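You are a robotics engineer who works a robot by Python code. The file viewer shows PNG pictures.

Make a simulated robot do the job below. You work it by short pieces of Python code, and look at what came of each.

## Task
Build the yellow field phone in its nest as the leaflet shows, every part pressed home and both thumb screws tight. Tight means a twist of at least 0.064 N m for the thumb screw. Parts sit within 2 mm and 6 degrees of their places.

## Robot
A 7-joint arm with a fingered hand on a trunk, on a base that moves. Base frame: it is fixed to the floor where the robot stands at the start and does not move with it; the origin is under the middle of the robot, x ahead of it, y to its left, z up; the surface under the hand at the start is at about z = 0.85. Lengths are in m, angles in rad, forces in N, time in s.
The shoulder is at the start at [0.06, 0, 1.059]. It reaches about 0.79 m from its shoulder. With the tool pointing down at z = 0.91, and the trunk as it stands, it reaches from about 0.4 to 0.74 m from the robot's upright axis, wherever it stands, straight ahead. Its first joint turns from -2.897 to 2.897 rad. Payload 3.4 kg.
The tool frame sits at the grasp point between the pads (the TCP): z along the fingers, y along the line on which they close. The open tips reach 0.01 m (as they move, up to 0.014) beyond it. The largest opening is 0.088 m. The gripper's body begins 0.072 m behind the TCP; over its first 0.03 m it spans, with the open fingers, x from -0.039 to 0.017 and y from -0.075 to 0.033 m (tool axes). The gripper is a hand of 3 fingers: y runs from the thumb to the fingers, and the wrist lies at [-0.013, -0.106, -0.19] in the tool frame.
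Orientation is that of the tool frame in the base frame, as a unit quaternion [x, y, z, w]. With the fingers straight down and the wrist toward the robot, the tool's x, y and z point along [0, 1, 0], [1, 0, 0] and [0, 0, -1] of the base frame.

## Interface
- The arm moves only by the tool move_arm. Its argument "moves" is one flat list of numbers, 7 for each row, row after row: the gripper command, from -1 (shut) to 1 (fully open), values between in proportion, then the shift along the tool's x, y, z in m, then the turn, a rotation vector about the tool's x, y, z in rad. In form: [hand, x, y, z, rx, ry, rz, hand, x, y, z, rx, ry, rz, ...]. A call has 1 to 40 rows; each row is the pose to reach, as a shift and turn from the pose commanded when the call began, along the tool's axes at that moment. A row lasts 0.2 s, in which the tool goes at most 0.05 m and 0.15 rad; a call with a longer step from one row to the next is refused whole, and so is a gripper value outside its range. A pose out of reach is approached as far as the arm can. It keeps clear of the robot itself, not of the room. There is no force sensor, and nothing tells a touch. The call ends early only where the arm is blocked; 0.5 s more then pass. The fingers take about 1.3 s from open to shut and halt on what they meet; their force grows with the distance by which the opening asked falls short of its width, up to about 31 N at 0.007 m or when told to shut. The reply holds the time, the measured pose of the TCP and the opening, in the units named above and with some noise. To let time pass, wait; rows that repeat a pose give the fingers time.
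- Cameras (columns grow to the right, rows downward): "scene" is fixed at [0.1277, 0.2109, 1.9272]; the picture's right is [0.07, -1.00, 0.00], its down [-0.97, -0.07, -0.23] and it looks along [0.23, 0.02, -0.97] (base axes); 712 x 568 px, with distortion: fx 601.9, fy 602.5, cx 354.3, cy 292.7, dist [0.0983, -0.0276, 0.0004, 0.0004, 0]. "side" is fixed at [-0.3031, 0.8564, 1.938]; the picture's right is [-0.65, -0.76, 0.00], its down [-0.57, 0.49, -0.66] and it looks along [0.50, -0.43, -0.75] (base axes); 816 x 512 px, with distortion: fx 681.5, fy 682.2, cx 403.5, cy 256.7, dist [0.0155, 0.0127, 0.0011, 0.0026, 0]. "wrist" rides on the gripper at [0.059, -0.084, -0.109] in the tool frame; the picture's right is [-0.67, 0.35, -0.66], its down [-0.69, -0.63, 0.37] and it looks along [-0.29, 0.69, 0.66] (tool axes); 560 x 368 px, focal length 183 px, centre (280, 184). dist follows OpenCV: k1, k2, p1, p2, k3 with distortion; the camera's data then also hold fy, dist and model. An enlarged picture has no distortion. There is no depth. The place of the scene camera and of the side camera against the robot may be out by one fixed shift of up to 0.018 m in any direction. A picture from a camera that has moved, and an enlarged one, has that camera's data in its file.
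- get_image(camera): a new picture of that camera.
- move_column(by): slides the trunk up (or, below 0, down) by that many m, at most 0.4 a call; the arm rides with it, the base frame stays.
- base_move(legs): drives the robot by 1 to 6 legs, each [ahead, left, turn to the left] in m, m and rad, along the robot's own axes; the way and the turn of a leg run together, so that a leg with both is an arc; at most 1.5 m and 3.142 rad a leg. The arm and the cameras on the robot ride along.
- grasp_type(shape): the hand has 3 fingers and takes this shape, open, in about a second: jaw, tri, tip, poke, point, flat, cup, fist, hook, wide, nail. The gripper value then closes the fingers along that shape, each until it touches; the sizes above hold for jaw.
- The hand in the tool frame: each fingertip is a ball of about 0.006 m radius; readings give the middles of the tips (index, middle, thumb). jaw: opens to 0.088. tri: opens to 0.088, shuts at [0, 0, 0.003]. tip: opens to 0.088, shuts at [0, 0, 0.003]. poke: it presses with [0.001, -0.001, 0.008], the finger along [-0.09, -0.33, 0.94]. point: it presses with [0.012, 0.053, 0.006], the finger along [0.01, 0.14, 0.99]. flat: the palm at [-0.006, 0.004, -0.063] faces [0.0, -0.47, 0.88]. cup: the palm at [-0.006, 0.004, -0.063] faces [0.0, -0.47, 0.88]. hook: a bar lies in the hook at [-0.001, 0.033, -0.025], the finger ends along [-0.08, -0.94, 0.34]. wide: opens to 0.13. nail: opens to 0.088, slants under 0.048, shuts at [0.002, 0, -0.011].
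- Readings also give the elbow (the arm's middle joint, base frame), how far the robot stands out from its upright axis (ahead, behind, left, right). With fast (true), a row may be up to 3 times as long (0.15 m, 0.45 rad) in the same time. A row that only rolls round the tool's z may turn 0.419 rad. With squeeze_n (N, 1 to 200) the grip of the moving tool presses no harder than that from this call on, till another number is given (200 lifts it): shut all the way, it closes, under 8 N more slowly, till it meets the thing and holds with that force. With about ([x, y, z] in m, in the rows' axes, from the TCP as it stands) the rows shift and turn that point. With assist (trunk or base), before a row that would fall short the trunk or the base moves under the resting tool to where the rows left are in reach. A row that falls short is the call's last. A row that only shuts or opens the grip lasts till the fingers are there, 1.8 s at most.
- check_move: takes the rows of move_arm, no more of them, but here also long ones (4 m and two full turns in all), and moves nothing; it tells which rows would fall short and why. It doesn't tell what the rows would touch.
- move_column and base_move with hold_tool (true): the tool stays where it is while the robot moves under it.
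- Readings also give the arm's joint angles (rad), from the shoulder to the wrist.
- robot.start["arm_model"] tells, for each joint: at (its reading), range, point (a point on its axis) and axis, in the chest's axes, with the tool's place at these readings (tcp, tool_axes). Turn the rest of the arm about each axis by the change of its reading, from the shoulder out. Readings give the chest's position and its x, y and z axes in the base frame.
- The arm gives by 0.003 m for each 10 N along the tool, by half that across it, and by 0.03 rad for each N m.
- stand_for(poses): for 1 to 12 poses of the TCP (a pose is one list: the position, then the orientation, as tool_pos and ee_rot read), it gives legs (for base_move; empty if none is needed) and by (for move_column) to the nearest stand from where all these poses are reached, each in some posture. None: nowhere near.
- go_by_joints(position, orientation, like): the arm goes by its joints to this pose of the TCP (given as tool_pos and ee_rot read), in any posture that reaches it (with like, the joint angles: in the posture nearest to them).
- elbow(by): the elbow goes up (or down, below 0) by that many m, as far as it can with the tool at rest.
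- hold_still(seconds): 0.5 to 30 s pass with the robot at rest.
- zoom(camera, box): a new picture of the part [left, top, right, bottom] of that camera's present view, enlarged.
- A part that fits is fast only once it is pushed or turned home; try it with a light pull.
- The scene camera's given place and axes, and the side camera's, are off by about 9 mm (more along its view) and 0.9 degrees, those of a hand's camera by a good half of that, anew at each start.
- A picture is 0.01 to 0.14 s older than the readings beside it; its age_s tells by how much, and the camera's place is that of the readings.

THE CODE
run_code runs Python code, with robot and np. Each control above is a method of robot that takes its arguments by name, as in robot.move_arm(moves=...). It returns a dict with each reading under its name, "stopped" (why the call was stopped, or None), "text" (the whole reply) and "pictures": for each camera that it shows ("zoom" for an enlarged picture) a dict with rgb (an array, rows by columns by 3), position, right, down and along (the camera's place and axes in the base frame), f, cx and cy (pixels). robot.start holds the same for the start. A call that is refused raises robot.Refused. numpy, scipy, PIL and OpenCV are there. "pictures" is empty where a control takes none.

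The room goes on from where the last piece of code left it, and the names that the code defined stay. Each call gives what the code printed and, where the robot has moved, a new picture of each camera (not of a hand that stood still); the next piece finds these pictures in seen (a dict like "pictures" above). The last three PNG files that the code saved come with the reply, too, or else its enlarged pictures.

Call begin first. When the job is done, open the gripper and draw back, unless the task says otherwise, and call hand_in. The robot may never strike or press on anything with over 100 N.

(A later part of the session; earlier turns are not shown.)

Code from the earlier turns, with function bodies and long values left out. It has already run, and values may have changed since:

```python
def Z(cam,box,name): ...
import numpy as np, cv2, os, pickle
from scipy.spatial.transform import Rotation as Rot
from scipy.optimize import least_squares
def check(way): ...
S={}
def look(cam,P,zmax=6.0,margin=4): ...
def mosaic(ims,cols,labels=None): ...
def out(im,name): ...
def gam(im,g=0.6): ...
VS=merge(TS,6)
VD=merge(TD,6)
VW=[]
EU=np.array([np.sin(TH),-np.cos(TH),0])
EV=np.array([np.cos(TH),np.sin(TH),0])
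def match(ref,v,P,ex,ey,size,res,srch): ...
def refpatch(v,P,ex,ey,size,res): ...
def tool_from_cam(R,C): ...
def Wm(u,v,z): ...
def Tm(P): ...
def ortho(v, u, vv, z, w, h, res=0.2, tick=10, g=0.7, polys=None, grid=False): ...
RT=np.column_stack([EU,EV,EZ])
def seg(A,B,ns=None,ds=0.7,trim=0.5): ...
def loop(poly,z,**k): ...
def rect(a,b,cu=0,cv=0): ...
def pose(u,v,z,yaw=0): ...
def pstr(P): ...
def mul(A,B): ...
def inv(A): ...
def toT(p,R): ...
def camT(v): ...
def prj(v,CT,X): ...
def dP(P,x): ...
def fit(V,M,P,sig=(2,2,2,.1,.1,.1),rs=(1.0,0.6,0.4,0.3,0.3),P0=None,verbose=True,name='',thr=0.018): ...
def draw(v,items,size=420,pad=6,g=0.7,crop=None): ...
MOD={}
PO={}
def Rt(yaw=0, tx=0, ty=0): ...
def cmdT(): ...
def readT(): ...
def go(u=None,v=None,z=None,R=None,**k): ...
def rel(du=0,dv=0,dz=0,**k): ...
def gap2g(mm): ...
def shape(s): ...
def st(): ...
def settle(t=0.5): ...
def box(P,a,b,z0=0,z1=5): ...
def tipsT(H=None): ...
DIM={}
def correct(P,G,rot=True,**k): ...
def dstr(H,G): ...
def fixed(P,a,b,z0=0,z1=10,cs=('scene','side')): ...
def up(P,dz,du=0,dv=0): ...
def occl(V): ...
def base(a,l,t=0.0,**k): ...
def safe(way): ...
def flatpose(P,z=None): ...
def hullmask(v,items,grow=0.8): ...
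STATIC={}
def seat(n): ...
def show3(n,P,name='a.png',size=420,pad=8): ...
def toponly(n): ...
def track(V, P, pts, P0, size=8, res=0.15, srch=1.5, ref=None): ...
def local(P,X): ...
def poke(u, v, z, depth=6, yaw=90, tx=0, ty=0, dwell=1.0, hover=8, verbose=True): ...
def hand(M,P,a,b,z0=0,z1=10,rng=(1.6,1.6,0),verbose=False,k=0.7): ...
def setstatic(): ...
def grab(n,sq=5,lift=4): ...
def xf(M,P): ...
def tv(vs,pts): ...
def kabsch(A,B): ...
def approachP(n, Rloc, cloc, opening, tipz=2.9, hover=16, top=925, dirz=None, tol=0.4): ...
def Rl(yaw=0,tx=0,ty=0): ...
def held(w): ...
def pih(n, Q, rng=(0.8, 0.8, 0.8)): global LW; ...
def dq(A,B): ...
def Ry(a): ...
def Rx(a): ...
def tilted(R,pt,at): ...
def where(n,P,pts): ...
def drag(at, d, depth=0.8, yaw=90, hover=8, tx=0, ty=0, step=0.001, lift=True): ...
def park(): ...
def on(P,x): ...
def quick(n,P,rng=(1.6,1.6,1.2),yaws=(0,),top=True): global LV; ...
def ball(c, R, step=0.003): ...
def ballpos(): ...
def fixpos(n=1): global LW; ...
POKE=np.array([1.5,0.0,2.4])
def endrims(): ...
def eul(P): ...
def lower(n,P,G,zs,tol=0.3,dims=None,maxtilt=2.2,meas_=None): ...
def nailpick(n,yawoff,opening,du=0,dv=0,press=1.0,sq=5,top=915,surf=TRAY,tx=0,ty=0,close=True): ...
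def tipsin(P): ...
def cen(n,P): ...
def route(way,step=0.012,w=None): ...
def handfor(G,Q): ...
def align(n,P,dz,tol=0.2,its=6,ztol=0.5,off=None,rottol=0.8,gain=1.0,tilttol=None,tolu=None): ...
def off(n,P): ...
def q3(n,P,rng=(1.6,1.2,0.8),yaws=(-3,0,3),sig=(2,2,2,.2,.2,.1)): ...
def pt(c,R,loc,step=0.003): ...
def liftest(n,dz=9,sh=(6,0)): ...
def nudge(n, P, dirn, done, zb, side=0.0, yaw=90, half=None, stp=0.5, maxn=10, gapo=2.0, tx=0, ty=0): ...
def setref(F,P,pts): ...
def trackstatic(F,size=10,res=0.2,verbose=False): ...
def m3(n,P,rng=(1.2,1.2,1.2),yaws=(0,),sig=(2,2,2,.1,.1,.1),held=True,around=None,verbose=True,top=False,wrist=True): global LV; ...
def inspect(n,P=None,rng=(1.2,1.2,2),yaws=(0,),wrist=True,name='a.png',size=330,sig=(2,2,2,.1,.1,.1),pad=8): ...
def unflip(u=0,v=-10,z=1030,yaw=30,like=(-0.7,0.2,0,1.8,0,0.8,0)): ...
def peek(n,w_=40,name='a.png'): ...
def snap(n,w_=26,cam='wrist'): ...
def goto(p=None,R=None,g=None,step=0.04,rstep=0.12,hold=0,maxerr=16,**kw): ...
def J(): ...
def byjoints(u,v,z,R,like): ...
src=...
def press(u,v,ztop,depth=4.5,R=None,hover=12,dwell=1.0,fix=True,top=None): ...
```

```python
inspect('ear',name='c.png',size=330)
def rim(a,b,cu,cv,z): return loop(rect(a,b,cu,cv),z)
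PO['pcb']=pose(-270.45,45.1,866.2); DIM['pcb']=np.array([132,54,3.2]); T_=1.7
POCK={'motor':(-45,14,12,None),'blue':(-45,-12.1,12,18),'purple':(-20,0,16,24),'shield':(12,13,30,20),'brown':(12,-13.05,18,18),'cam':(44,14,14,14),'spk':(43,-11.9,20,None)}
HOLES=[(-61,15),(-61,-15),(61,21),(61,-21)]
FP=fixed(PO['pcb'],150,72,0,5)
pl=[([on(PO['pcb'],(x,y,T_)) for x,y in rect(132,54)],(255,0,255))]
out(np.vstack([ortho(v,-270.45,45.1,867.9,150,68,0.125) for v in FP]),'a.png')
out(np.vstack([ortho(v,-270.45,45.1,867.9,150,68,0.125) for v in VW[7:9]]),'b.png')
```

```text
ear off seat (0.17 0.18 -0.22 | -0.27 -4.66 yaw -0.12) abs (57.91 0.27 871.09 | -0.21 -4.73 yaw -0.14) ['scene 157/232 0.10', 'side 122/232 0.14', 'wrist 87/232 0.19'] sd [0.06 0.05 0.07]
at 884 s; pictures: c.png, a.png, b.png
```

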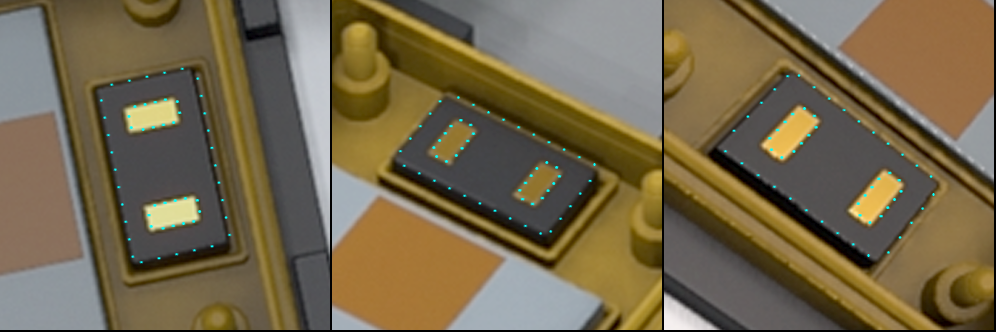

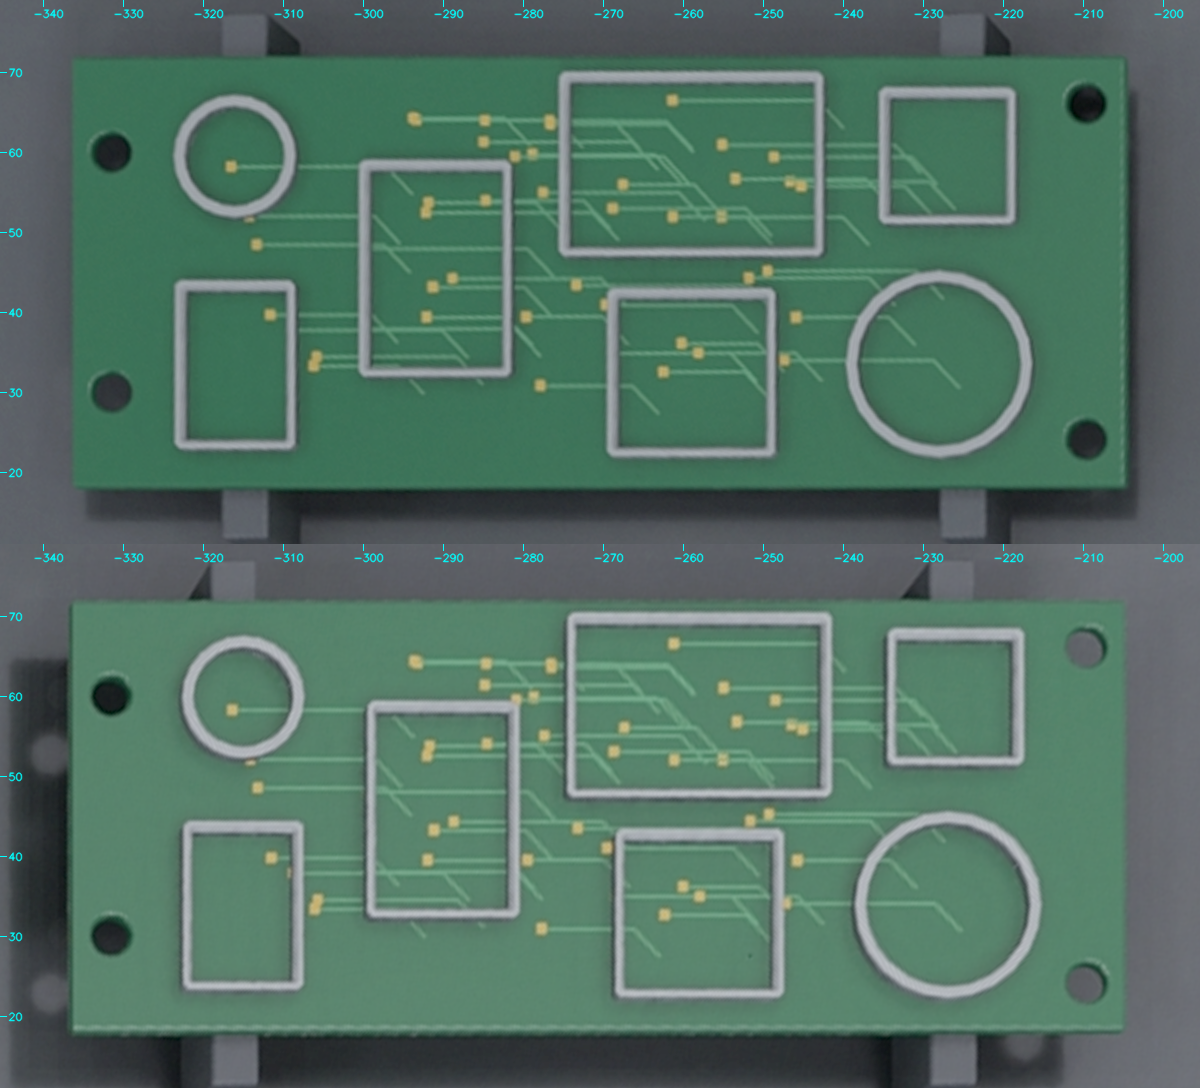

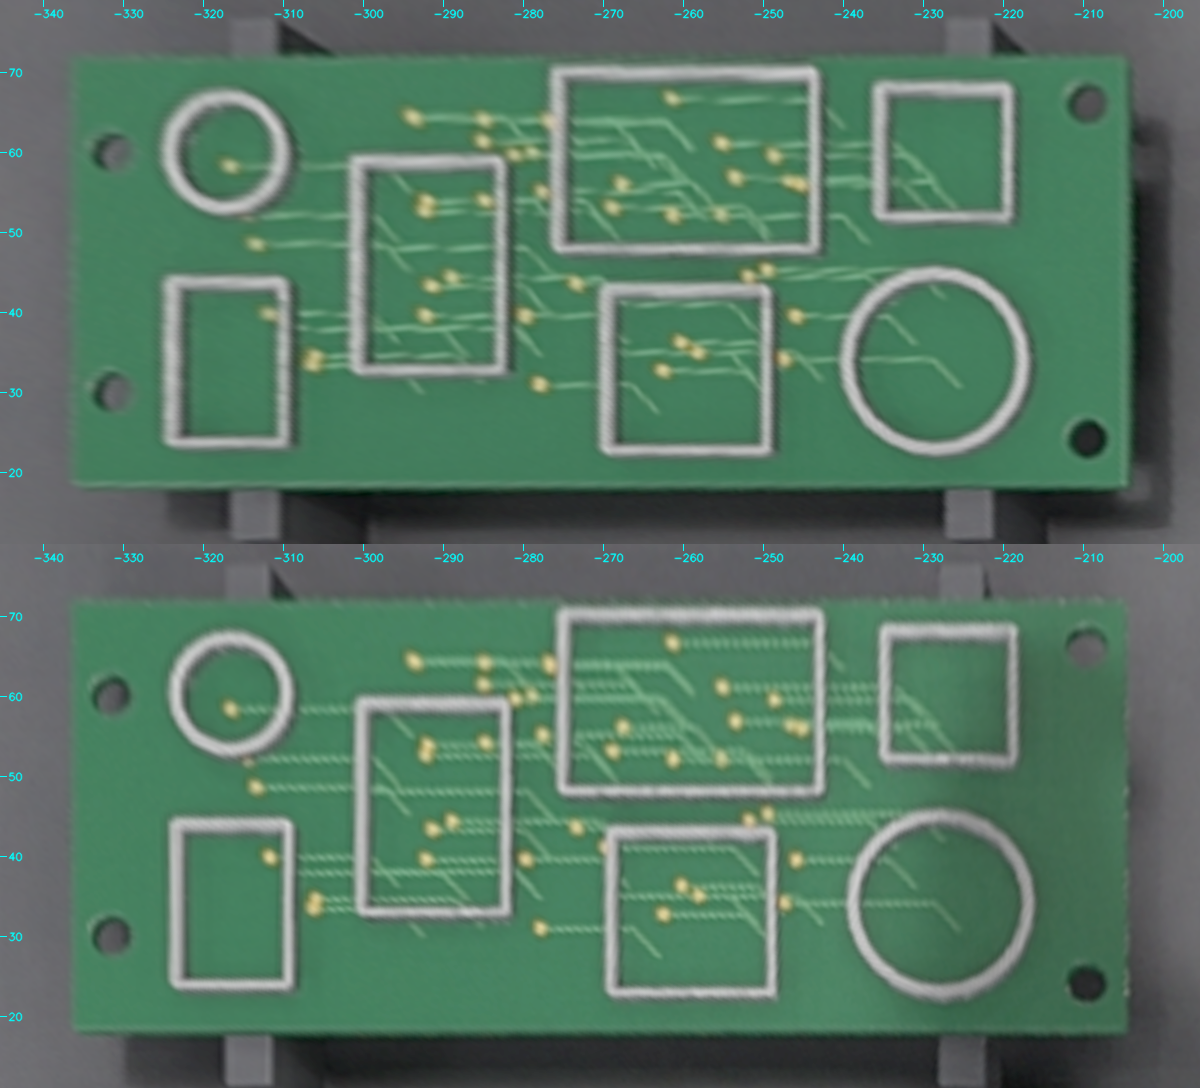

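```python
src='''
def silpoly(poly,z0,z1,sgn=1,ds=1.4,trim=0.6):
    # outline edges of a wall whose top and sides have one colour; sgn=-1 for the inside of a pocket
    o=[]; n=len(poly)
    for i in range(n):
        a,b=poly[i],poly[(i+1)%n]; d=np.subtract(b,a); d=d/np.linalg.norm(d); N=np.array([d[1],-d[0],0])*sgn
        o+=seg((*a,z1),(*b,z1),[-N+[0,0,0.12]],ds=ds,trim=trim)+seg((*a,z0),(*b,z0),[N+[0,0,0.12]],ds=ds,trim=trim)
    return o
def silcirc(r,z0,z1,cu=0,cv=0,sgn=1,ds=1.4):
    n=max(8,int(2*np.pi*r/ds)); o=[]
    for t in np.arange(n)*2*np.pi/n:
        c,s=np.cos(t),np.sin(t); N=np.array([c,s,0])*sgn
        o.append(np.r_[cu+r*c,cv+r*s,z1,-s,c,0,-N+[0,0,.12],-N+[0,0,.12]]); o.append(np.r_[cu+r*c,cv+r*s,z0,-s,c,0,N+[0,0,.12],N+[0,0,.12]])
    return o
def rimmodel(k,z0,h=1.4,inner=True):
    cu,cv,a,b=POCK[k]
    if b is None: return silcirc(a/2+1.6,z0,z0+h,cu,cv)+(silcirc(a/2+0.4,z0,z0+h,cu,cv,-1) if inner else [])
    return silpoly(rect(a+3.2,b+3.2,cu,cv),z0,z0+h)+(silpoly(rect(a+0.8,b+0.8,cu,cv),z0,z0+h,-1,trim=1.2) if inner else [])
'''
open('/workdir/lib10.py','a').write(src); exec(src)
# gold pads
res_=0.1; im=FP[0].plane(Wm(-270.45,45.1,867.9),EU,EV,0.14,0.06,res_/1000).astype(np.float32)
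y=cv2.GaussianBlur(im[...,0]-im[...,2],(0,0),1.5); n_,lab,stt,cen_=cv2.connectedComponentsWithStats((y>0.5*(y.max()+np.median(y))-3).astype(np.uint8))
PADS=[((c[0]-(im.shape[1]-1)/2)*res_,-(c[1]-(im.shape[0]-1)/2)*res_) for c,s_ in zip(cen_[1:],stt[1:]) if 110<s_[4]<230 and abs(s_[2]-s_[3])<=2]
print(len(PADS),sorted(stt[1:,4]))
padm=sum([loop(rect(1.4,1.4,*p_),T_,ds=0.9,trim=0.25) for p_ in PADS],[])
MOD['pcb']=np.array(silpoly(rect(132,54),0,T_,ds=2)+sum([rimmodel(k,T_) for k in POCK],[])+padm)
V=FP+VW[7:9]
Pp=fit(V,MOD['pcb'],PO['pcb'],name='pcb'); Pp=fit(FP,MOD['pcb'],Pp,name='pcb fixed'); print(len(MOD['pcb']))
for k in POCK:
    M=np.array(rimmodel(k,T_)); M2=M.copy(); M2[:,:2]-=POCK[k][:2]; Q=fit(V,M2,mul(Pp,pose(*POCK[k][:2],0)),sig=(1,1,1,.001,.001,.001),verbose=False); print(k,local(Pp,Q[1]).round(2),POCK[k])
for nm,M in (('pads',np.array(padm)),('outline',np.array(silpoly(rect(132,54),0,T_)))): fit(V,M,Pp,name=nm)
PO['pcb']=Pp
out(mosaic([draw(v,[(MOD['pcb'],Pp)],size=700,pad=3) for v in FP],2),'a.png')
def wp(u,v,z,R): return [float(x) for x in Wm(u,v,z)]+[float(x) for x in Rot.from_matrix(R).as_quat()]
print(robot.stand_for(poses=[wp(-270,45,870,Rt(0)),wp(-270,45,920,Rt(0)),wp(0,0,885,Rt(0)),wp(0,0,920,Rt(0))])['text'])
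```

```text
29 [np.int32(84), np.int32(84), np.int32(92), np.int32(130), np.int32(138), np.int32(139), np.int32(140), np.int32(140), np.int32(140), np.int32(140), np.int32(141), np.int32(141), np.int32(141), np.int32(144), np.int32(145), np.int32(146), np.int32(148), np.int32(148), np.int32(149), np.int32(150), np.int32(151), np.int32(152), np.int32(152), np.int32(152), np.int32(153), np.int32(156), np.int32(156), np.int32(161), np.int32(167), np.int32(169), np.int32(170), np.int32(215), np.int32(215), np.int32(277), np.int32(319), np.int32(322)]
pcb (-270.52 45.12 866.91 | -0.94 -0.14 yaw -0.02) ['scene 335/968 0.21', 'side 237/965 0.25', 'wrist 421/968 0.17', 'wrist 421/965 0.16'] sd [0.02 0.02 0.03]
pcb fixed (-270.49 45.10 866.80 | -1.71 -0.15 yaw -0.02) ['scene 393/969 0.18', 'side 333/966 0.20'] sd [0.02 0.02 0.05]
1824
motor [-45.03  13.98   0.85] (-45, 14, 12, None)
blue [-44.89 -12.06   0.01] (-45, -12.1, 12, 18)
purple [-19.95  -0.05   0.32] (-20, 0, 16, 24)
shield [12.03 12.96  0.69] (12, 13, 30, 20)
brown [ 12.06 -13.03  -0.12] (12, -13.05, 18, 18)
cam [43.81 14.18  0.19] (44, 14, 14, 14)
spk [ 42.9  -11.91  -0.3 ] (43, -11.9, 20, None)
pads (-270.36 45.05 866.47 | -0.05 0.02 yaw 0.01) ['scene 104/116 0.06', 'side 96/116 0.06', 'wrist 19/116 0.38', 'wrist 26/116 0.24'] sd [0.03 0.05 0.08]
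outline (-270.50 45.06 866.75 | -2.04 -0.19 yaw -0.01) ['scene 176/260 0.06', 'side 145/260 0.08', 'wrist 112/260 0.16', 'wrist 118/260 0.16'] sd [0.05 0.04 0.09]
legs: [[-0.075, 0.225, 0.0]]
by: 0.0
at 884 s; pictures: scene, wrist, side, a.png
```

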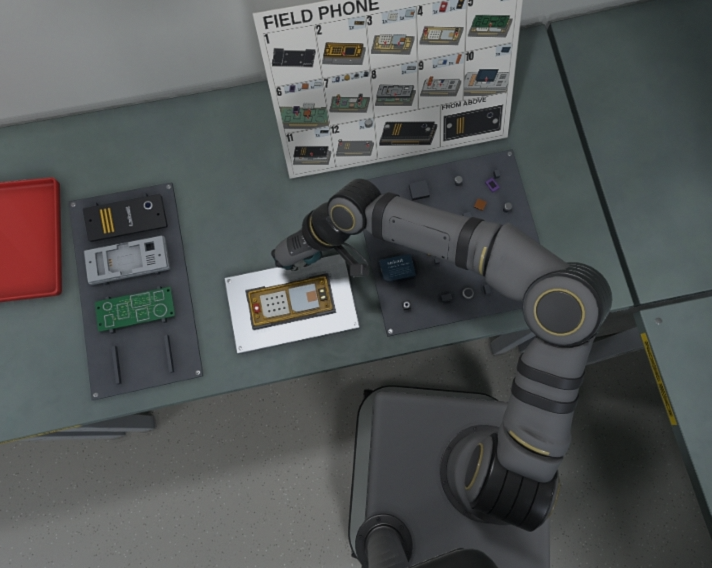

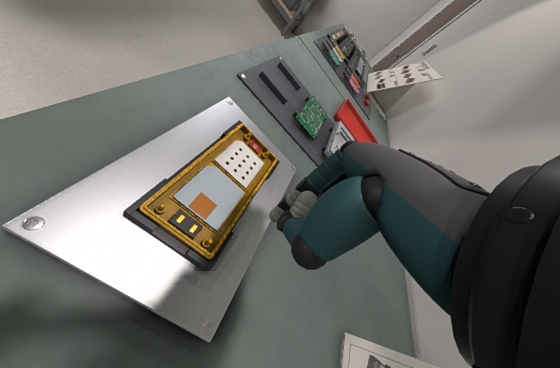

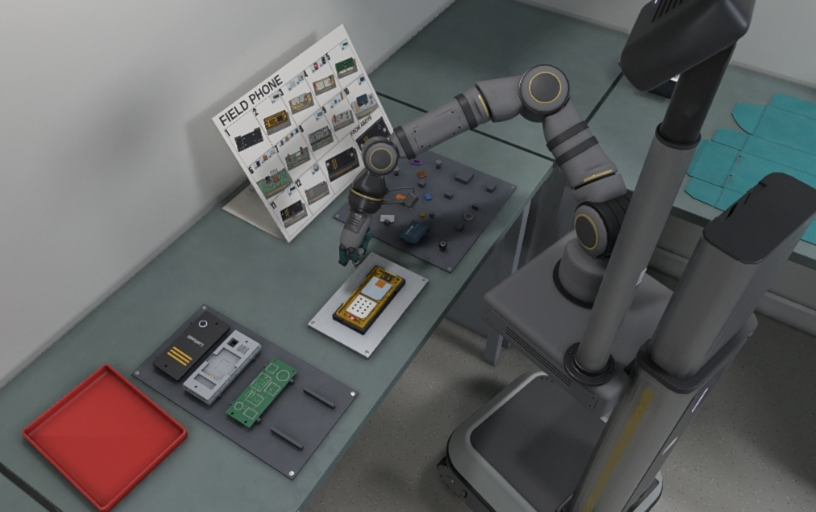

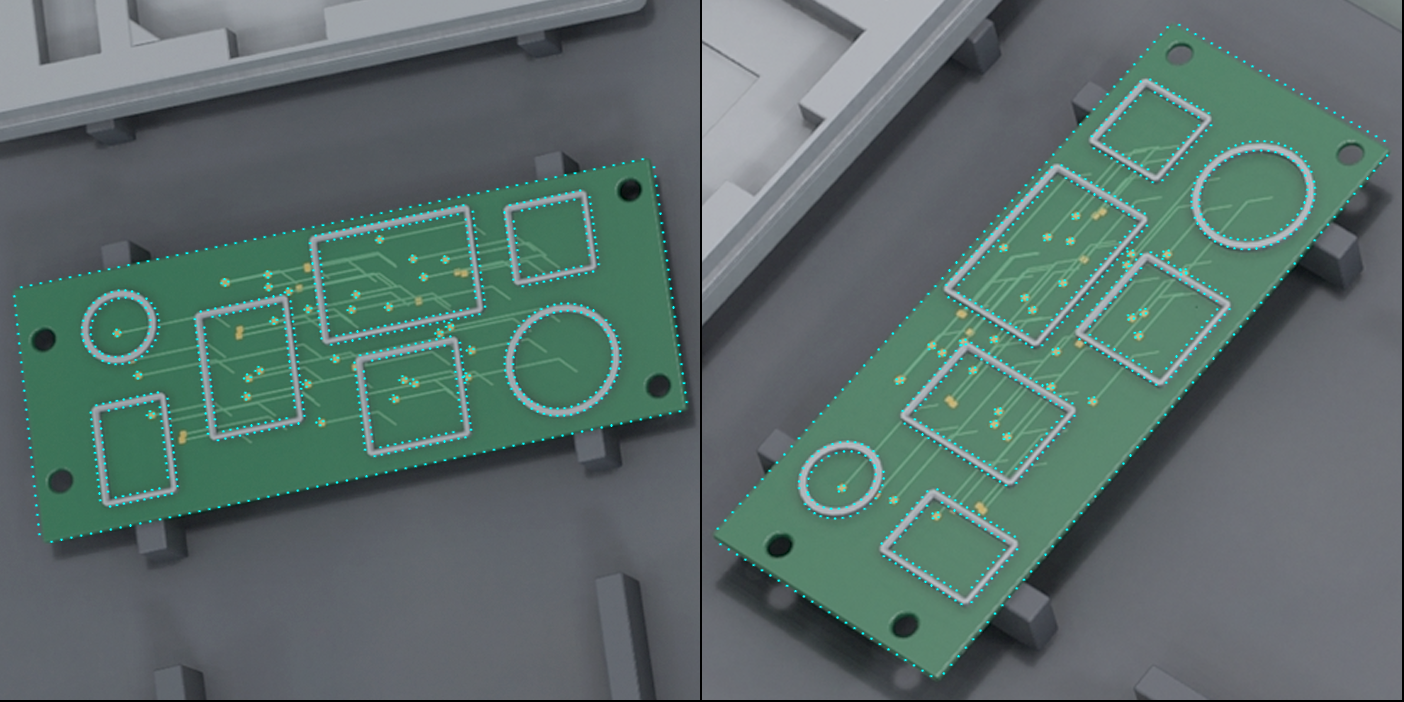

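```python
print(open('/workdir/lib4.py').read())
src='''
TEX={}
def settex(n,V,P,pts): TEX[n]=dict(refs=[(v,P) for v in V],pts=[np.array(p,float) for p in pts],cache={})
def hidden(v,X,r0=0):
    C=camT(v)[1]; e=C-X; e/=np.linalg.norm(e)
    for c,r in getattr(v,'occ',[]):
        d=c-X; t=d@e
        if t>-r*0.3 and np.linalg.norm(d-t*e)<r+r0: return True
    return False
def pobs(v,n,P,srch,thr=0.7,res=0.15,sel=None):
    T=TEX[n]; CT=camT(v); H,Wd=v.rgb.shape[:2]; o=[]; R1=RT@P[0]
    for i,x in enumerate(T['pts']):
        if sel is not None and not sel(x): continue
        X=on(P,x[:3]); uv=prj(v,CT,X)
        if not(8<uv[0]<Wd-8 and 8<uv[1]<H-8) or (X-CT[1])@CT[0][:,2]<10 or hidden(v,X): continue
        if getattr(v,'mask',None) is not None and v.mask[int(uv[1]),int(uv[0])]: continue
        e=P[0].T@(CT[1]-X); e/=np.linalg.norm(e); best=None
        for k,(rv,P0) in enumerate(T['refs']):
            X0=on(P0,x[:3]); C0=camT(rv); u0=prj(rv,C0,X0); h0,w0=rv.rgb.shape[:2]
            if not(10<u0[0]<w0-10 and 10<u0[1]<h0-10) or hidden(rv,X0,x[3]/2): continue
            e0=P0[0].T@(C0[1]-X0); c=e0@e/np.linalg.norm(e0)
            if best is None or c>best[0]: best=(c,k)
        if best is None: continue
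        k=best[1]; rs=res*max(1,x[3]/10)
        if (i,k,rs) not in T['cache']:
            rv,P0=T['refs'][k]; R0=RT@P0[0]; T['cache'][i,k,rs]=refpatch(rv,Wm(*on(P0,x[:3])),R0[:,0],R0[:,1],x[3]/1000,rs/1000)
        Q,s=match(T['cache'][i,k,rs],v,Wm(*X),R1[:,0],R1[:,1],x[3]/1000,rs/1000,srch/1000)
        if Q is not None and s>thr: o.append((x[:3],v.proj(Q),v.f/((X-CT[1])@CT[0][:,2]),s,i))
    return o
def pfit(V,n,P,srchs=(2.5,1.0,0.7),sig=(3,3,3,.1,.1,.1),thr=0.7,verbose=True,name=None,sel=None,P0=None):
    P0=P if P0 is None else P0; sig=np.array(sig,float)
    for sr in srchs:
        D=[]
        for v in V:
            o=pobs(v,n,P,sr,thr,sel=sel)
            if o: D.append((v,camT(v),np.array([a[0] for a in o]),np.array([a[1] for a in o]),np.array([a[2] for a in o]))); v.obs=o
            else: v.obs=[]
        if not D: print('pfit: nothing seen'); return P
        for sc in (max(0.3*sr,0.1),0.1*max(sr,0.8)):
            def f(x):
                Q=dP(P,x); e=np.concatenate([(prj(v,CT,X@Q[0].T+Q[1])-uv)/s[:,None]/sc for v,CT,X,uv,s in D]); m=(e*e).sum(1)+1e-12
                return np.r_[(e*np.sqrt(np.log1p(m)/m)[:,None]).ravel(),np.r_[Q[1]-P0[1],Rot.from_matrix(Q[0]@P0[0].T).as_rotvec()]/sig]
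            so=least_squares(f,np.zeros(6),x_scale=[.1,.1,.1,.003,.003,.003],max_nfev=25); P=dP(P,so.x)
    info=[]; tot=0
    for v,CT,X,uv,s in D:
        e=np.linalg.norm(prj(v,CT,X@P[0].T+P[1])-uv,axis=1)/s; info.append('%s %d/%d %.2f'%(v.cam,(e<0.2).sum(),len(e),np.median(e))); tot+=(e<0.2).sum()
    try: sd=np.sqrt(np.diag(np.linalg.inv(so.jac.T@so.jac)))
    except Exception: sd=np.ones(6)*9
    TEX[n]['n']=tot; TEX[n]['sd']=sd
    if verbose: print(name or n,pstr(P),info,'sd',np.round(sd[:3],2),np.degrees(sd[3:]).round(2))
    return P
def plocate(w,n,P,srchs=(2.5,1.0,0.7),verbose=False,sel=None):
    w.fix=None; Q=pfit([w],n,P,srchs,sig=(1.0,1.0,1.0,.003,.003,.003),verbose=verbose,name='plocate',sel=sel)
    CT=mul(mul(P,inv(Q)),camT(w)); w.fix=(RT@CT[0],Wm(*CT[1])); w.H=toT(*tool_from_cam(*w.fix)); return w.H
'''
open('/workdir/lib10.py','a').write(src); exec(src)
pts=[(*p_,T_,4) for p_ in PADS]
for k,(cu,cv,a_,b_) in POCK.items():
    if b_ is None: pts.append((cu,cv,T_+0.85,a_+6))
    else: pts+=[(x,y,T_+0.85,7) for x,y in rect(a_+2,b_+2,cu,cv)]
PCBPTS=pts
PO['pcb']=pose(-270.45,45.08,866.3)
settex('pcb',FP[:1],PO['pcb'],pts)
import time; t0=time.time()
pfit(FP,'pcb',up(PO['pcb'],1,1,1)); print(time.time()-t0)
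pfit(FP,'pcb',PO['pcb'],sel=lambda x:x[3]==4,name='pads'); pfit(FP,'pcb',PO['pcb'],sel=lambda x:x[3]>4,name='rims')
for v in VW[7:10]+[VS,VD]: pfit([v],'pcb',PO['pcb'])
pfit([VS,VD]+VW[7:10],'pcb',PO['pcb'],sel=lambda x:x[3]==4,name='pads'); pfit([VS,VD]+VW[7:10],'pcb',PO['pcb'],sel=lambda x:x[3]>4,name='rims')
```

```text
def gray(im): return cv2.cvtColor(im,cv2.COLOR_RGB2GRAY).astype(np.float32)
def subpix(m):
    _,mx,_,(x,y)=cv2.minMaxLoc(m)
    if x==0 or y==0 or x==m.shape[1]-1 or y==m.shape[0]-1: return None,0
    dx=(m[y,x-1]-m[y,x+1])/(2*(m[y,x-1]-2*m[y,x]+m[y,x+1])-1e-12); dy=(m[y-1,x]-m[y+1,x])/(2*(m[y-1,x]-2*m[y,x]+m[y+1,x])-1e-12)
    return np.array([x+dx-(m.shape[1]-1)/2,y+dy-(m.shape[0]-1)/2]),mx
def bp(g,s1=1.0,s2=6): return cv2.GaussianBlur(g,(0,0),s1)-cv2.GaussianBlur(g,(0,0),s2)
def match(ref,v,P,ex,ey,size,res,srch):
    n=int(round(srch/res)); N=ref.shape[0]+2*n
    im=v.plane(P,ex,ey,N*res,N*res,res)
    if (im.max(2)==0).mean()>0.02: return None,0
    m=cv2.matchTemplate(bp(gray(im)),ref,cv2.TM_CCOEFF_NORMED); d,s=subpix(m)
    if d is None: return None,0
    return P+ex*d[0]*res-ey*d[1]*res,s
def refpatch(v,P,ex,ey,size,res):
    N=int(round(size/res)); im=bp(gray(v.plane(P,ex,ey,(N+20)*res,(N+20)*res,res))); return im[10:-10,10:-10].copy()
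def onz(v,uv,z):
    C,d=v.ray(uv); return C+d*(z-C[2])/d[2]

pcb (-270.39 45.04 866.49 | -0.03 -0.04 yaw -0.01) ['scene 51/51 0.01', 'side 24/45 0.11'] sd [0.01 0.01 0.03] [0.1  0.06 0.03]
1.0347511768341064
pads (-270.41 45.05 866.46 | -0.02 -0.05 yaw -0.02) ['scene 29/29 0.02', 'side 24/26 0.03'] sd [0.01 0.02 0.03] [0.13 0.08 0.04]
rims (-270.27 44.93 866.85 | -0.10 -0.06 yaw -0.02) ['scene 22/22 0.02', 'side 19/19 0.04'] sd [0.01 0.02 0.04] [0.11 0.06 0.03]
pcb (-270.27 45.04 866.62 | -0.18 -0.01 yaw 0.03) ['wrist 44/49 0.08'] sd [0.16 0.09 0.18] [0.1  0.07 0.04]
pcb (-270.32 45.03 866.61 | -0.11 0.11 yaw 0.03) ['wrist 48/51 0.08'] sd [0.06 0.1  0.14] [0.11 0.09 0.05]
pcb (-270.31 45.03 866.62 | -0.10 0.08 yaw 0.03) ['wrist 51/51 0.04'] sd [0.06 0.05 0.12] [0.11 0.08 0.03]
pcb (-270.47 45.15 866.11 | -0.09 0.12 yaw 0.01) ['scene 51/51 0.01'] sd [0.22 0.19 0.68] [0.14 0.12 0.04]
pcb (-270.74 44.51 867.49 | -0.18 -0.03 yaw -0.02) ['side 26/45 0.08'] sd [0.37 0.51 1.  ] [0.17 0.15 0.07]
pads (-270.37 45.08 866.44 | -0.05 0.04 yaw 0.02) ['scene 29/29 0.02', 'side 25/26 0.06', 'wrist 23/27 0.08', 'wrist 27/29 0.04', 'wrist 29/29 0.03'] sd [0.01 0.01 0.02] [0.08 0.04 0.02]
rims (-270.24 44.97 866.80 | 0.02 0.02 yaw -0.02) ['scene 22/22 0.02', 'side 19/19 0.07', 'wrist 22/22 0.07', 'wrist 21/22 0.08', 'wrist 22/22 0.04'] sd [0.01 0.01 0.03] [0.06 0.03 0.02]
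at 884 s; pictures: none, as the robot has not moved
```

```python
T_=1.95; PO['pcb']=pose(-270.40,45.06,866.2); DIM['pcb']=np.array([132,54,4.0])
PCBPTS=[(x,y,T_ if s_==4 else T_+1.2,s_) for x,y,z_,s_ in PCBPTS]
settex('pcb',FP+[VW[9]],PO['pcb'],PCBPTS)
pfit([VS,VD]+VW[7:10],'pcb',PO['pcb'])
route([((40,30,980),Rt(90)),((130,0,980),Rt(45)),((130,0,980),Rt(0))],step=0.03); J()
shape('tri')
base(-0.075,0.225); st(); J()
print(check([(Wm(-270,45,930),Rt(0)),(Wm(-270,45,870),Rt(0)),(Wm(-270,45,920),Rt(0)),(Wm(0,0,920),Rt(0)),(Wm(0,0,885),Rt(0))]).split('\n')[0])
```

```text
pcb (-270.38 45.05 866.21 | 0.02 0.00 yaw -0.01) ['scene 51/51 0.04', 'side 51/51 0.05', 'wrist 47/51 0.06', 'wrist 49/51 0.04', 'wrist 51/51 0.02'] sd [0.01 0.01 0.02] [0.04 0.02 0.01]
joints [1.805, 0.195, 2.58, 2.318, -0.805, 0.531, 1.072]
base [-0.0351, 0.2266, -0.006]
t 895.4 cmd [-108.51   -7.31  980.  ] read-cmd [0. 0. 0.] gap 82.5 tips [[6.2, 48.9, 1.8], [-7.5, 49.5, 2.9], [0.0, -49.9, 1.1]]
joints [1.805, 0.195, 2.58, 2.318, -0.805, 0.529, 1.072]
every row is in reach
at 895 s; pictures: scene, wrist, side
```

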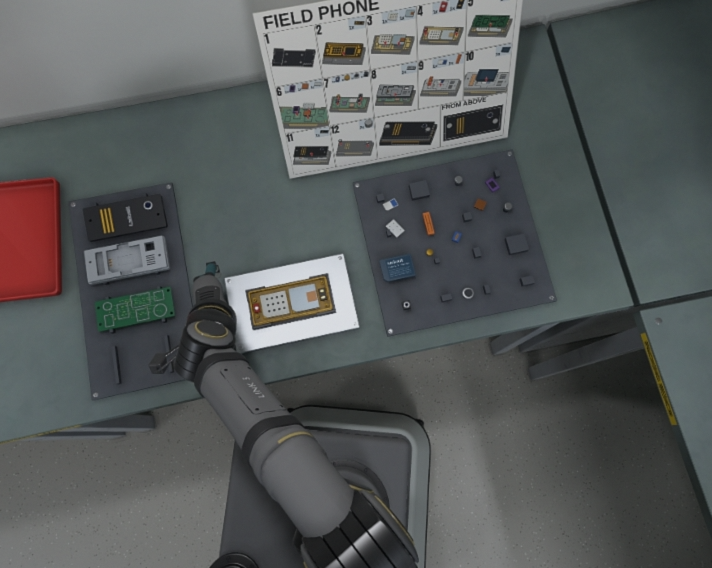

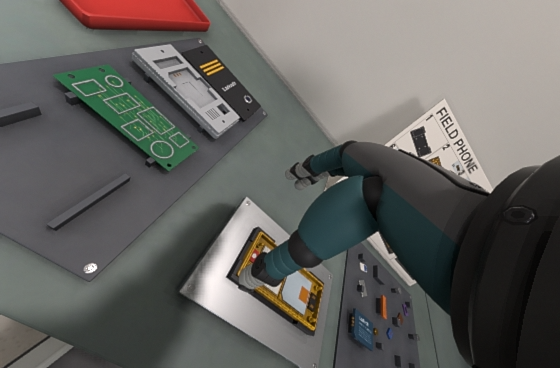

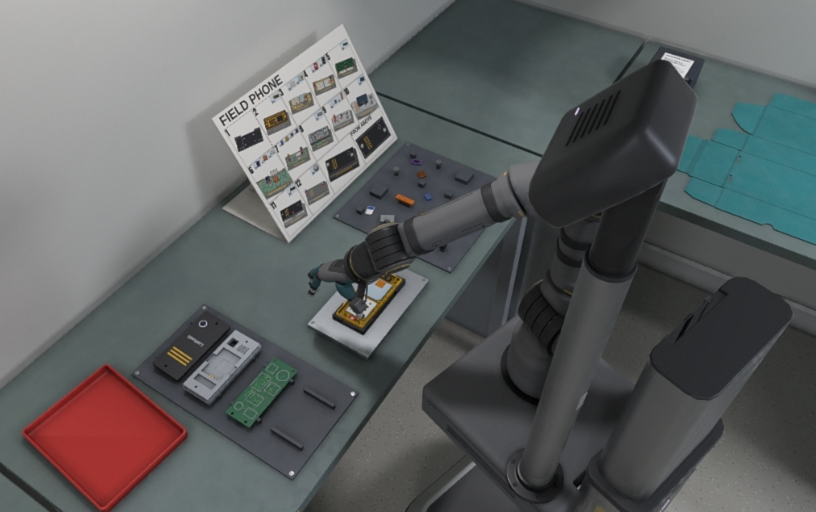

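```python
byjoints(-200,20,980,Rt(0),(-0.7,0.2,0,1.9,0,0.6,0))
R=Rt(0,-1.0)
print(check([(Wm(-270,45,930),R),(Wm(-270,45,870),R),(Wm(-270,45,920),R),(Wm(0,0,920),R),(Wm(0,0,885),R)]).split('\n')[0])
go(-270.4,45.06,900,R,g=gap2g(63),step=0.02); settle(); st(); J()
w=occl([look('wrist',box(PO['pcb'],136,58,0,4))])[0]; H=plocate(w,'pcb',PO['pcb'],verbose=True); print(dstr(H,cmdT()),dstr(H,readT()))
out(w.rgb,'a.png')
```

```text
joints [-0.967, 0.096, -0.016, 2.039, -0.717, 0.597, 1.182]
t 900.2 cmd [-200.   20.  980.] read-cmd [-0.6 -0.5 -0.5] gap 82.5 tips [[6.2, 48.9, 1.8], [-7.5, 49.5, 2.9], [0.0, -49.9, 1.1]]
every row is in reach
t 902.6 cmd [-270.4    45.06  900.  ] read-cmd [ 1.  -0.2  0.9] gap 65.2 tips [[7.0, 37.7, 4.6], [-7.2, 38.2, 2.2], [-0.5, -38.0, 2.1]]
joints [-1.134, 0.464, -0.093, 1.834, -0.899, 0.518, 1.491]
plocate (-270.66 44.15 867.07 | -0.05 -0.13 yaw -0.10) ['wrist 44/44 0.04'] sd [0.04 0.06 0.1 ] [0.1  0.08 0.05]
d=[-0.06 -0.62  0.37] rot(mrad)=[-3.8 -1.2  3.9] d=[-1.04 -0.39 -0.53] rot(mrad)=[-1.9 -0.3 -0.2]
at 903 s; pictures: scene, wrist, side, a.png
```

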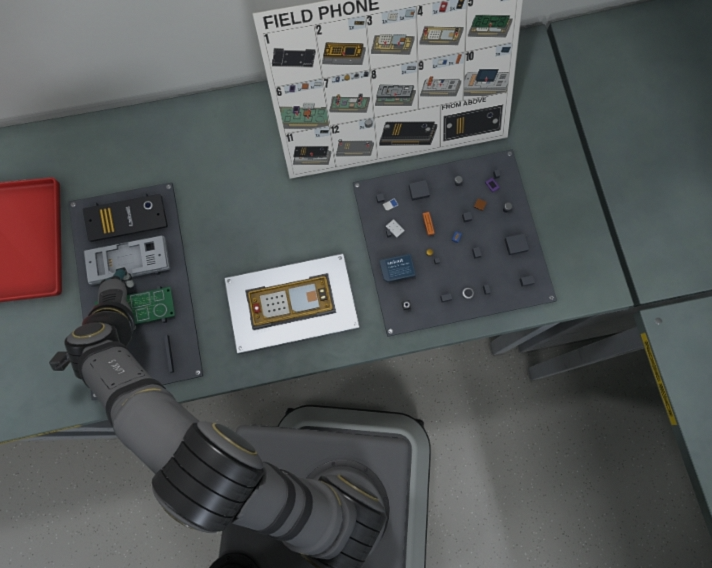

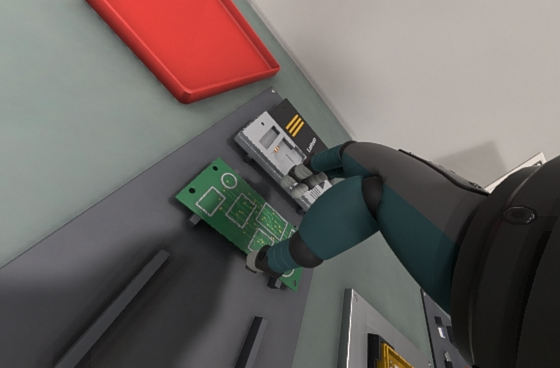

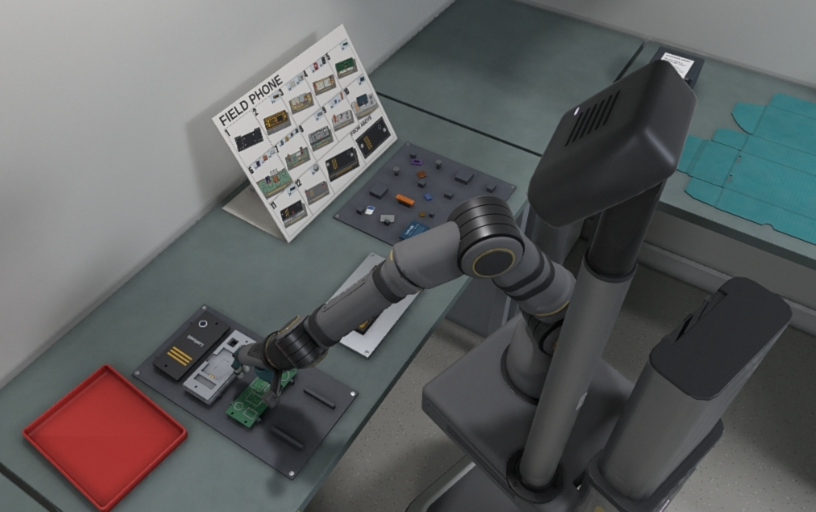

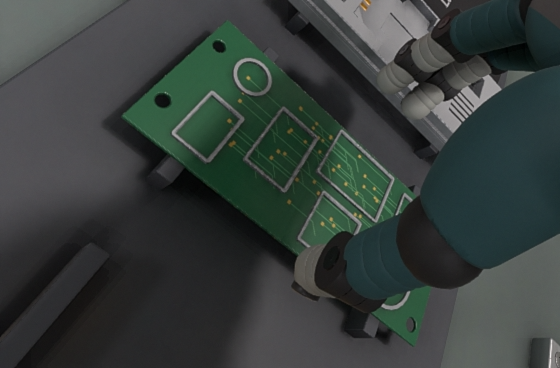

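```python
src='''
def wview(n,P,m=4):
    a,b,h=DIM[n]; return occl([look('wrist',box(P,a+m,b+m,0,h))])[0]
def pservo(n,P,G,tol=0.35,its=3,rottol=0.010):
    for i in range(its+1):
        w=wview(n,P); H=plocate(w,n,P); e=H[1]-G[1]; ro=np.linalg.norm(Rot.from_matrix(H[0]@G[0].T).as_rotvec())
        if TEX[n]['n']<5: raise RuntimeError('part not seen')
        if (abs(e)<tol).all() and ro<rottol or i==its: break
        if np.linalg.norm(e)>5: raise RuntimeError('far off %s'%e)
        correct(H,(G[0],H[1]-e*np.where(abs(e)>1,1,0.75)*(abs(e)>np.array(tol)*0.7)),rot=ro>=rottol)
    print('servo',i,dstr(H,G),TEX[n]['n']); return w
def meantips(k=6):
    o=[]
    for i in range(k): settle(); o.append(np.array(S['r']['fingertips'])*1000)
    return np.mean(o,0)
def ppih(n,Q,srchs=(1.5,0.7),verbose=False):
    # the part in the tool frame from the wrist picture
    global LW
    w=wview(n,mul(readT(),Q)); H=toT(*tool_from_cam(*w.pose())); P=pfit([w],n,mul(H,Q),srchs,verbose=verbose); LW=w; return mul(inv(H),P)
'''
open('/workdir/lib10.py','a').write(src); exec(src)
goto(g=gap2g(60),hold=2); tp=meantips(8); print(tp.round(2))
Rr=Rl(0,-1.0); c=on(PO['pcb'],(0,0,1.0))-Rr@np.array([0,0,2.6]); print(c)
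go(z=c[2]+8,step=0.006); settle(); pservo('pcb',PO['pcb'],(Rr,c+[0,0,8]),tol=0.6,its=1)
rel(dz=-7.6,step=0.003); settle(); w=pservo('pcb',PO['pcb'],(Rr,c),tol=0.3); print([local(PO['pcb'],on(w.H,t)).round(2) for t in tp]); st()
out(w.rgb,'a.png')
```

```text
[[  6.2  36.3   4.5]
 [ -7.1  36.5   2.8]
 [ -0.1 -36.9   3.4]]
[-270.4      45.0146  869.7996]
servo 1 d=[-0.56  0.29 -0.01] rot(mrad)=[-2.8 -1.2  3.6] 37
servo 3 d=[ 0.77 -0.04  0.23] rot(mrad)=[-3.1 -1.6  3.4] 34
[array([-5.54, 36.25, -0.16]), array([ 7.75, 36.47,  1.56]), array([  1.01, -36.94,  -0.1 ])]
t 915.2 cmd [-270.29   45.03  869.46] read-cmd [ 0.5 -1.1  0.3] gap 62.4 tips [[6.2, 36.3, 4.5], [-7.1, 36.5, 2.8], [-0.1, -36.9, 3.4]]
at 915 s; pictures: scene, wrist, side, a.png
```

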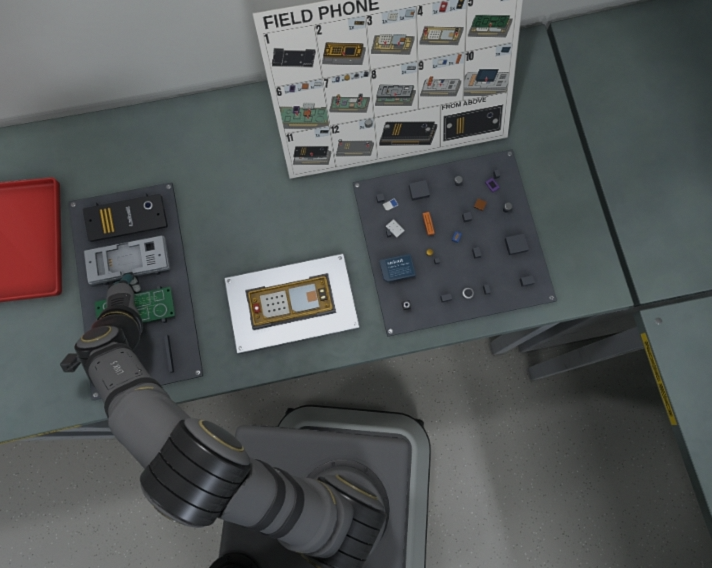

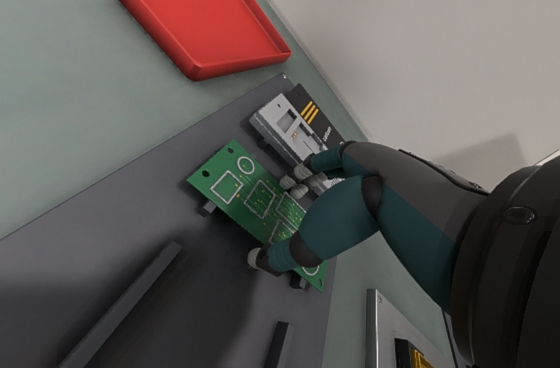

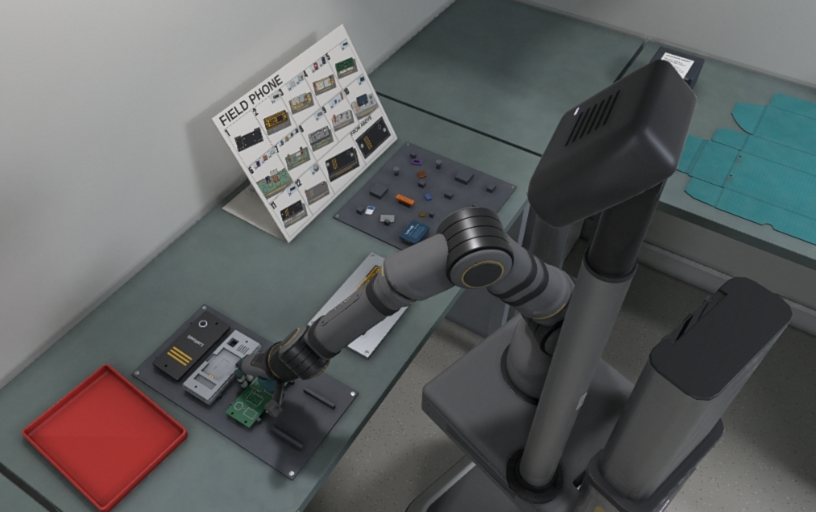

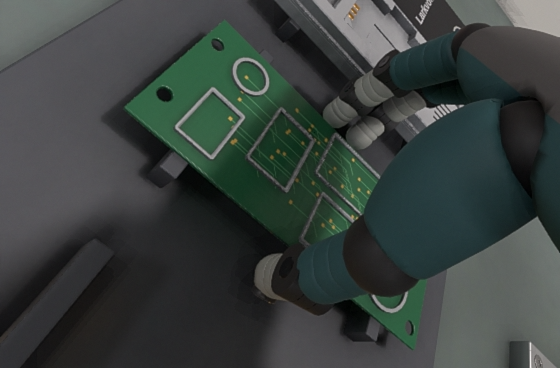

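```python
Q0=mul(inv(w.H),PO['pcb'])
goto(g=-1,hold=1,squeeze_n=12); settle(); st()
Q1=ppih('pcb',Q0,srchs=(2.5,1,0.7),verbose=True); print(dq(Q0,Q1))
rel(dz=4,step=0.002); settle(); st()
Q2=ppih('pcb',Q1,srchs=(2.5,1,0.7),verbose=True); print(dq(Q1,Q2))
rel(5,0,step=0.005); rel(-5,0,step=0.005); settle(3)
Q3=ppih('pcb',Q2,verbose=True); print(dq(Q2,Q3)); st()
print('tips in part',[local(Q3,np.array(t)*1000).round(1) for t in S['r']['fingertips']]); print(pstr(Q3))
out(LW.rgb,'a.png')
```

```text
t 917.2 cmd [-270.29   45.03  869.46] read-cmd [ 0.5 -1.1  0.2] gap 16.8 tips [[7.0, 9.1, 1.9], [-7.4, 8.6, 0.9], [0.9, -6.1, -0.8]]
pcb (-271.74 46.60 866.38 | 0.16 -0.45 yaw 1.46) ['wrist 1/1 0.00'] sd [1.98 2.28 2.21] [5.4  5.44 4.63]
shift [ 0.74  0.81 -0.27] turn [-0.2 -0.3 -1.5]
t 918.7 cmd [-270.29   45.03  873.46] read-cmd [-0.9 -0.8 -1. ] gap 6.5 tips [[7.1, 5.5, 1.7], [-8.1, 5.2, 1.0], [0.9, -4.7, -0.2]]
pcb (-270.54 46.47 868.39 | 0.09 1.97 yaw 5.48) ['wrist 2/2 0.01'] sd [0.4  1.79 1.95] [5.41 2.24 2.4 ]
shift [-1.    1.57  0.55] turn [ 0.2  2.5 -4. ]
pfit: nothing seen
shift [ 0.  0. -0.] turn [-0.  0.  0.]
t 923.0 cmd [-270.29   45.03  873.46] read-cmd [-0.8 -0.7 -0.9] gap 3.7 tips [[7.1, 6.4, 3.8], [-7.0, 4.5, 2.2], [1.2, -4.6, 1.1]]
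tips in part [array([-6.2,  4.6,  0.1]), array([7.6, 1.4, 2.2]), array([-1.5, -7. ,  2.9])]
(0.52 2.41 4.11 | 179.30 -2.25 yaw 174.66)
at 923 s; pictures: scene, wrist, side, a.png
```

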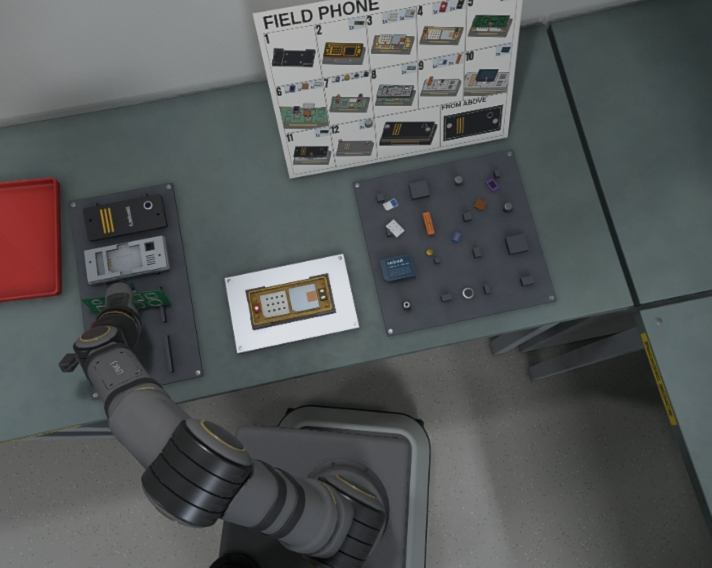

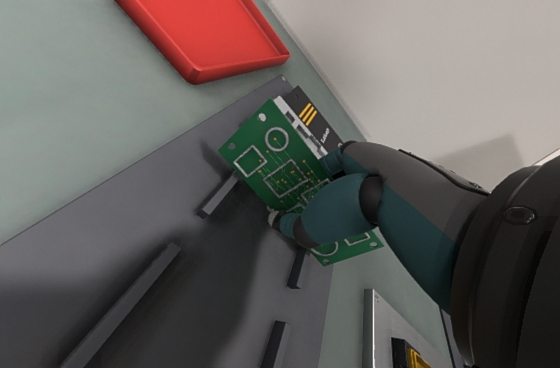

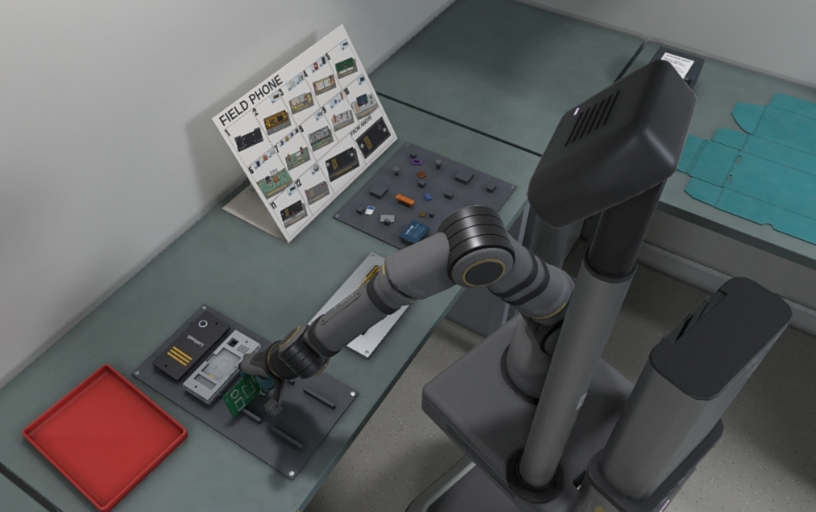

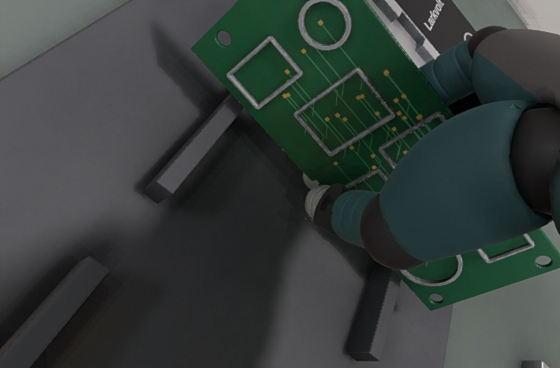

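```python
X=np.array([(-61,-15,T_),(61,-21,T_),(61,21,T_),(-66,-27,T_),(66,-27,T_),(-45,14,T_+1.2),(-45,-12.1,T_+1.2),(-20,0,T_+1.2)])
uv=np.array([(223,38),(436,298),(543,262),(193,46),(430,309),(324,22),(265,72),(345,113)],float)
w=LW; CT=camT(w); P=(Rx(70),np.array([-270,55,895.]))
so=least_squares(lambda x:(prj(w,CT,X@dP(P,x)[0].T+dP(P,x)[1])-uv).ravel(),np.zeros(6)); P=dP(P,so.x); print(pstr(P),abs(so.fun).max())
V=occl(fixed(P,140,70,-10,10))+[wview('pcb',P,20)]
P=pfit(V[2:],'pcb',P); P=pfit(V,'pcb',P,srchs=(1.5,0.8))
print('corners',[on(P,(x,y,0)).round(1) for x,y in rect(132,54)]); print('tips',[local(P,t).round(1) for t in tipsT()],[t.round(1) for t in tipsT()])
out(mosaic([gam(v.rgb,0.7) for v in V],2),'a.png'); Pup=P
```

```text
(-271.83 53.53 897.38 | 77.02 0.75 yaw -5.19) 2.2047684925612145
pcb (-271.72 52.52 897.30 | 75.99 0.76 yaw -5.01) ['wrist 16/25 0.06'] sd [0.05 0.11 0.11] [0.3  0.12 0.18]
pcb (-271.47 53.06 896.12 | 75.89 1.09 yaw -4.84) ['scene 15/17 0.07', 'side 18/22 0.05', 'wrist 0/20 0.56'] sd [0.02 0.03 0.05] [0.1  0.07 0.04]
corners [array([-338.3,   52.1,  871.2]), array([-206.8,   41. ,  868.7]), array([-204.7,   54. ,  921. ]), array([-336.2,   65.1,  923.6])]
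tips [array([ -6.1, -27.2,  -3.9]), array([  8.1, -25.6,  -2.8]), array([  0.7, -27.2,   6.9])] [array([-278.3,   50.7,  868.9]), array([-264.2,   48.9,  870.5]), array([-272.3,   39.7,  871.4])]
at 923 s; pictures: a.png
```

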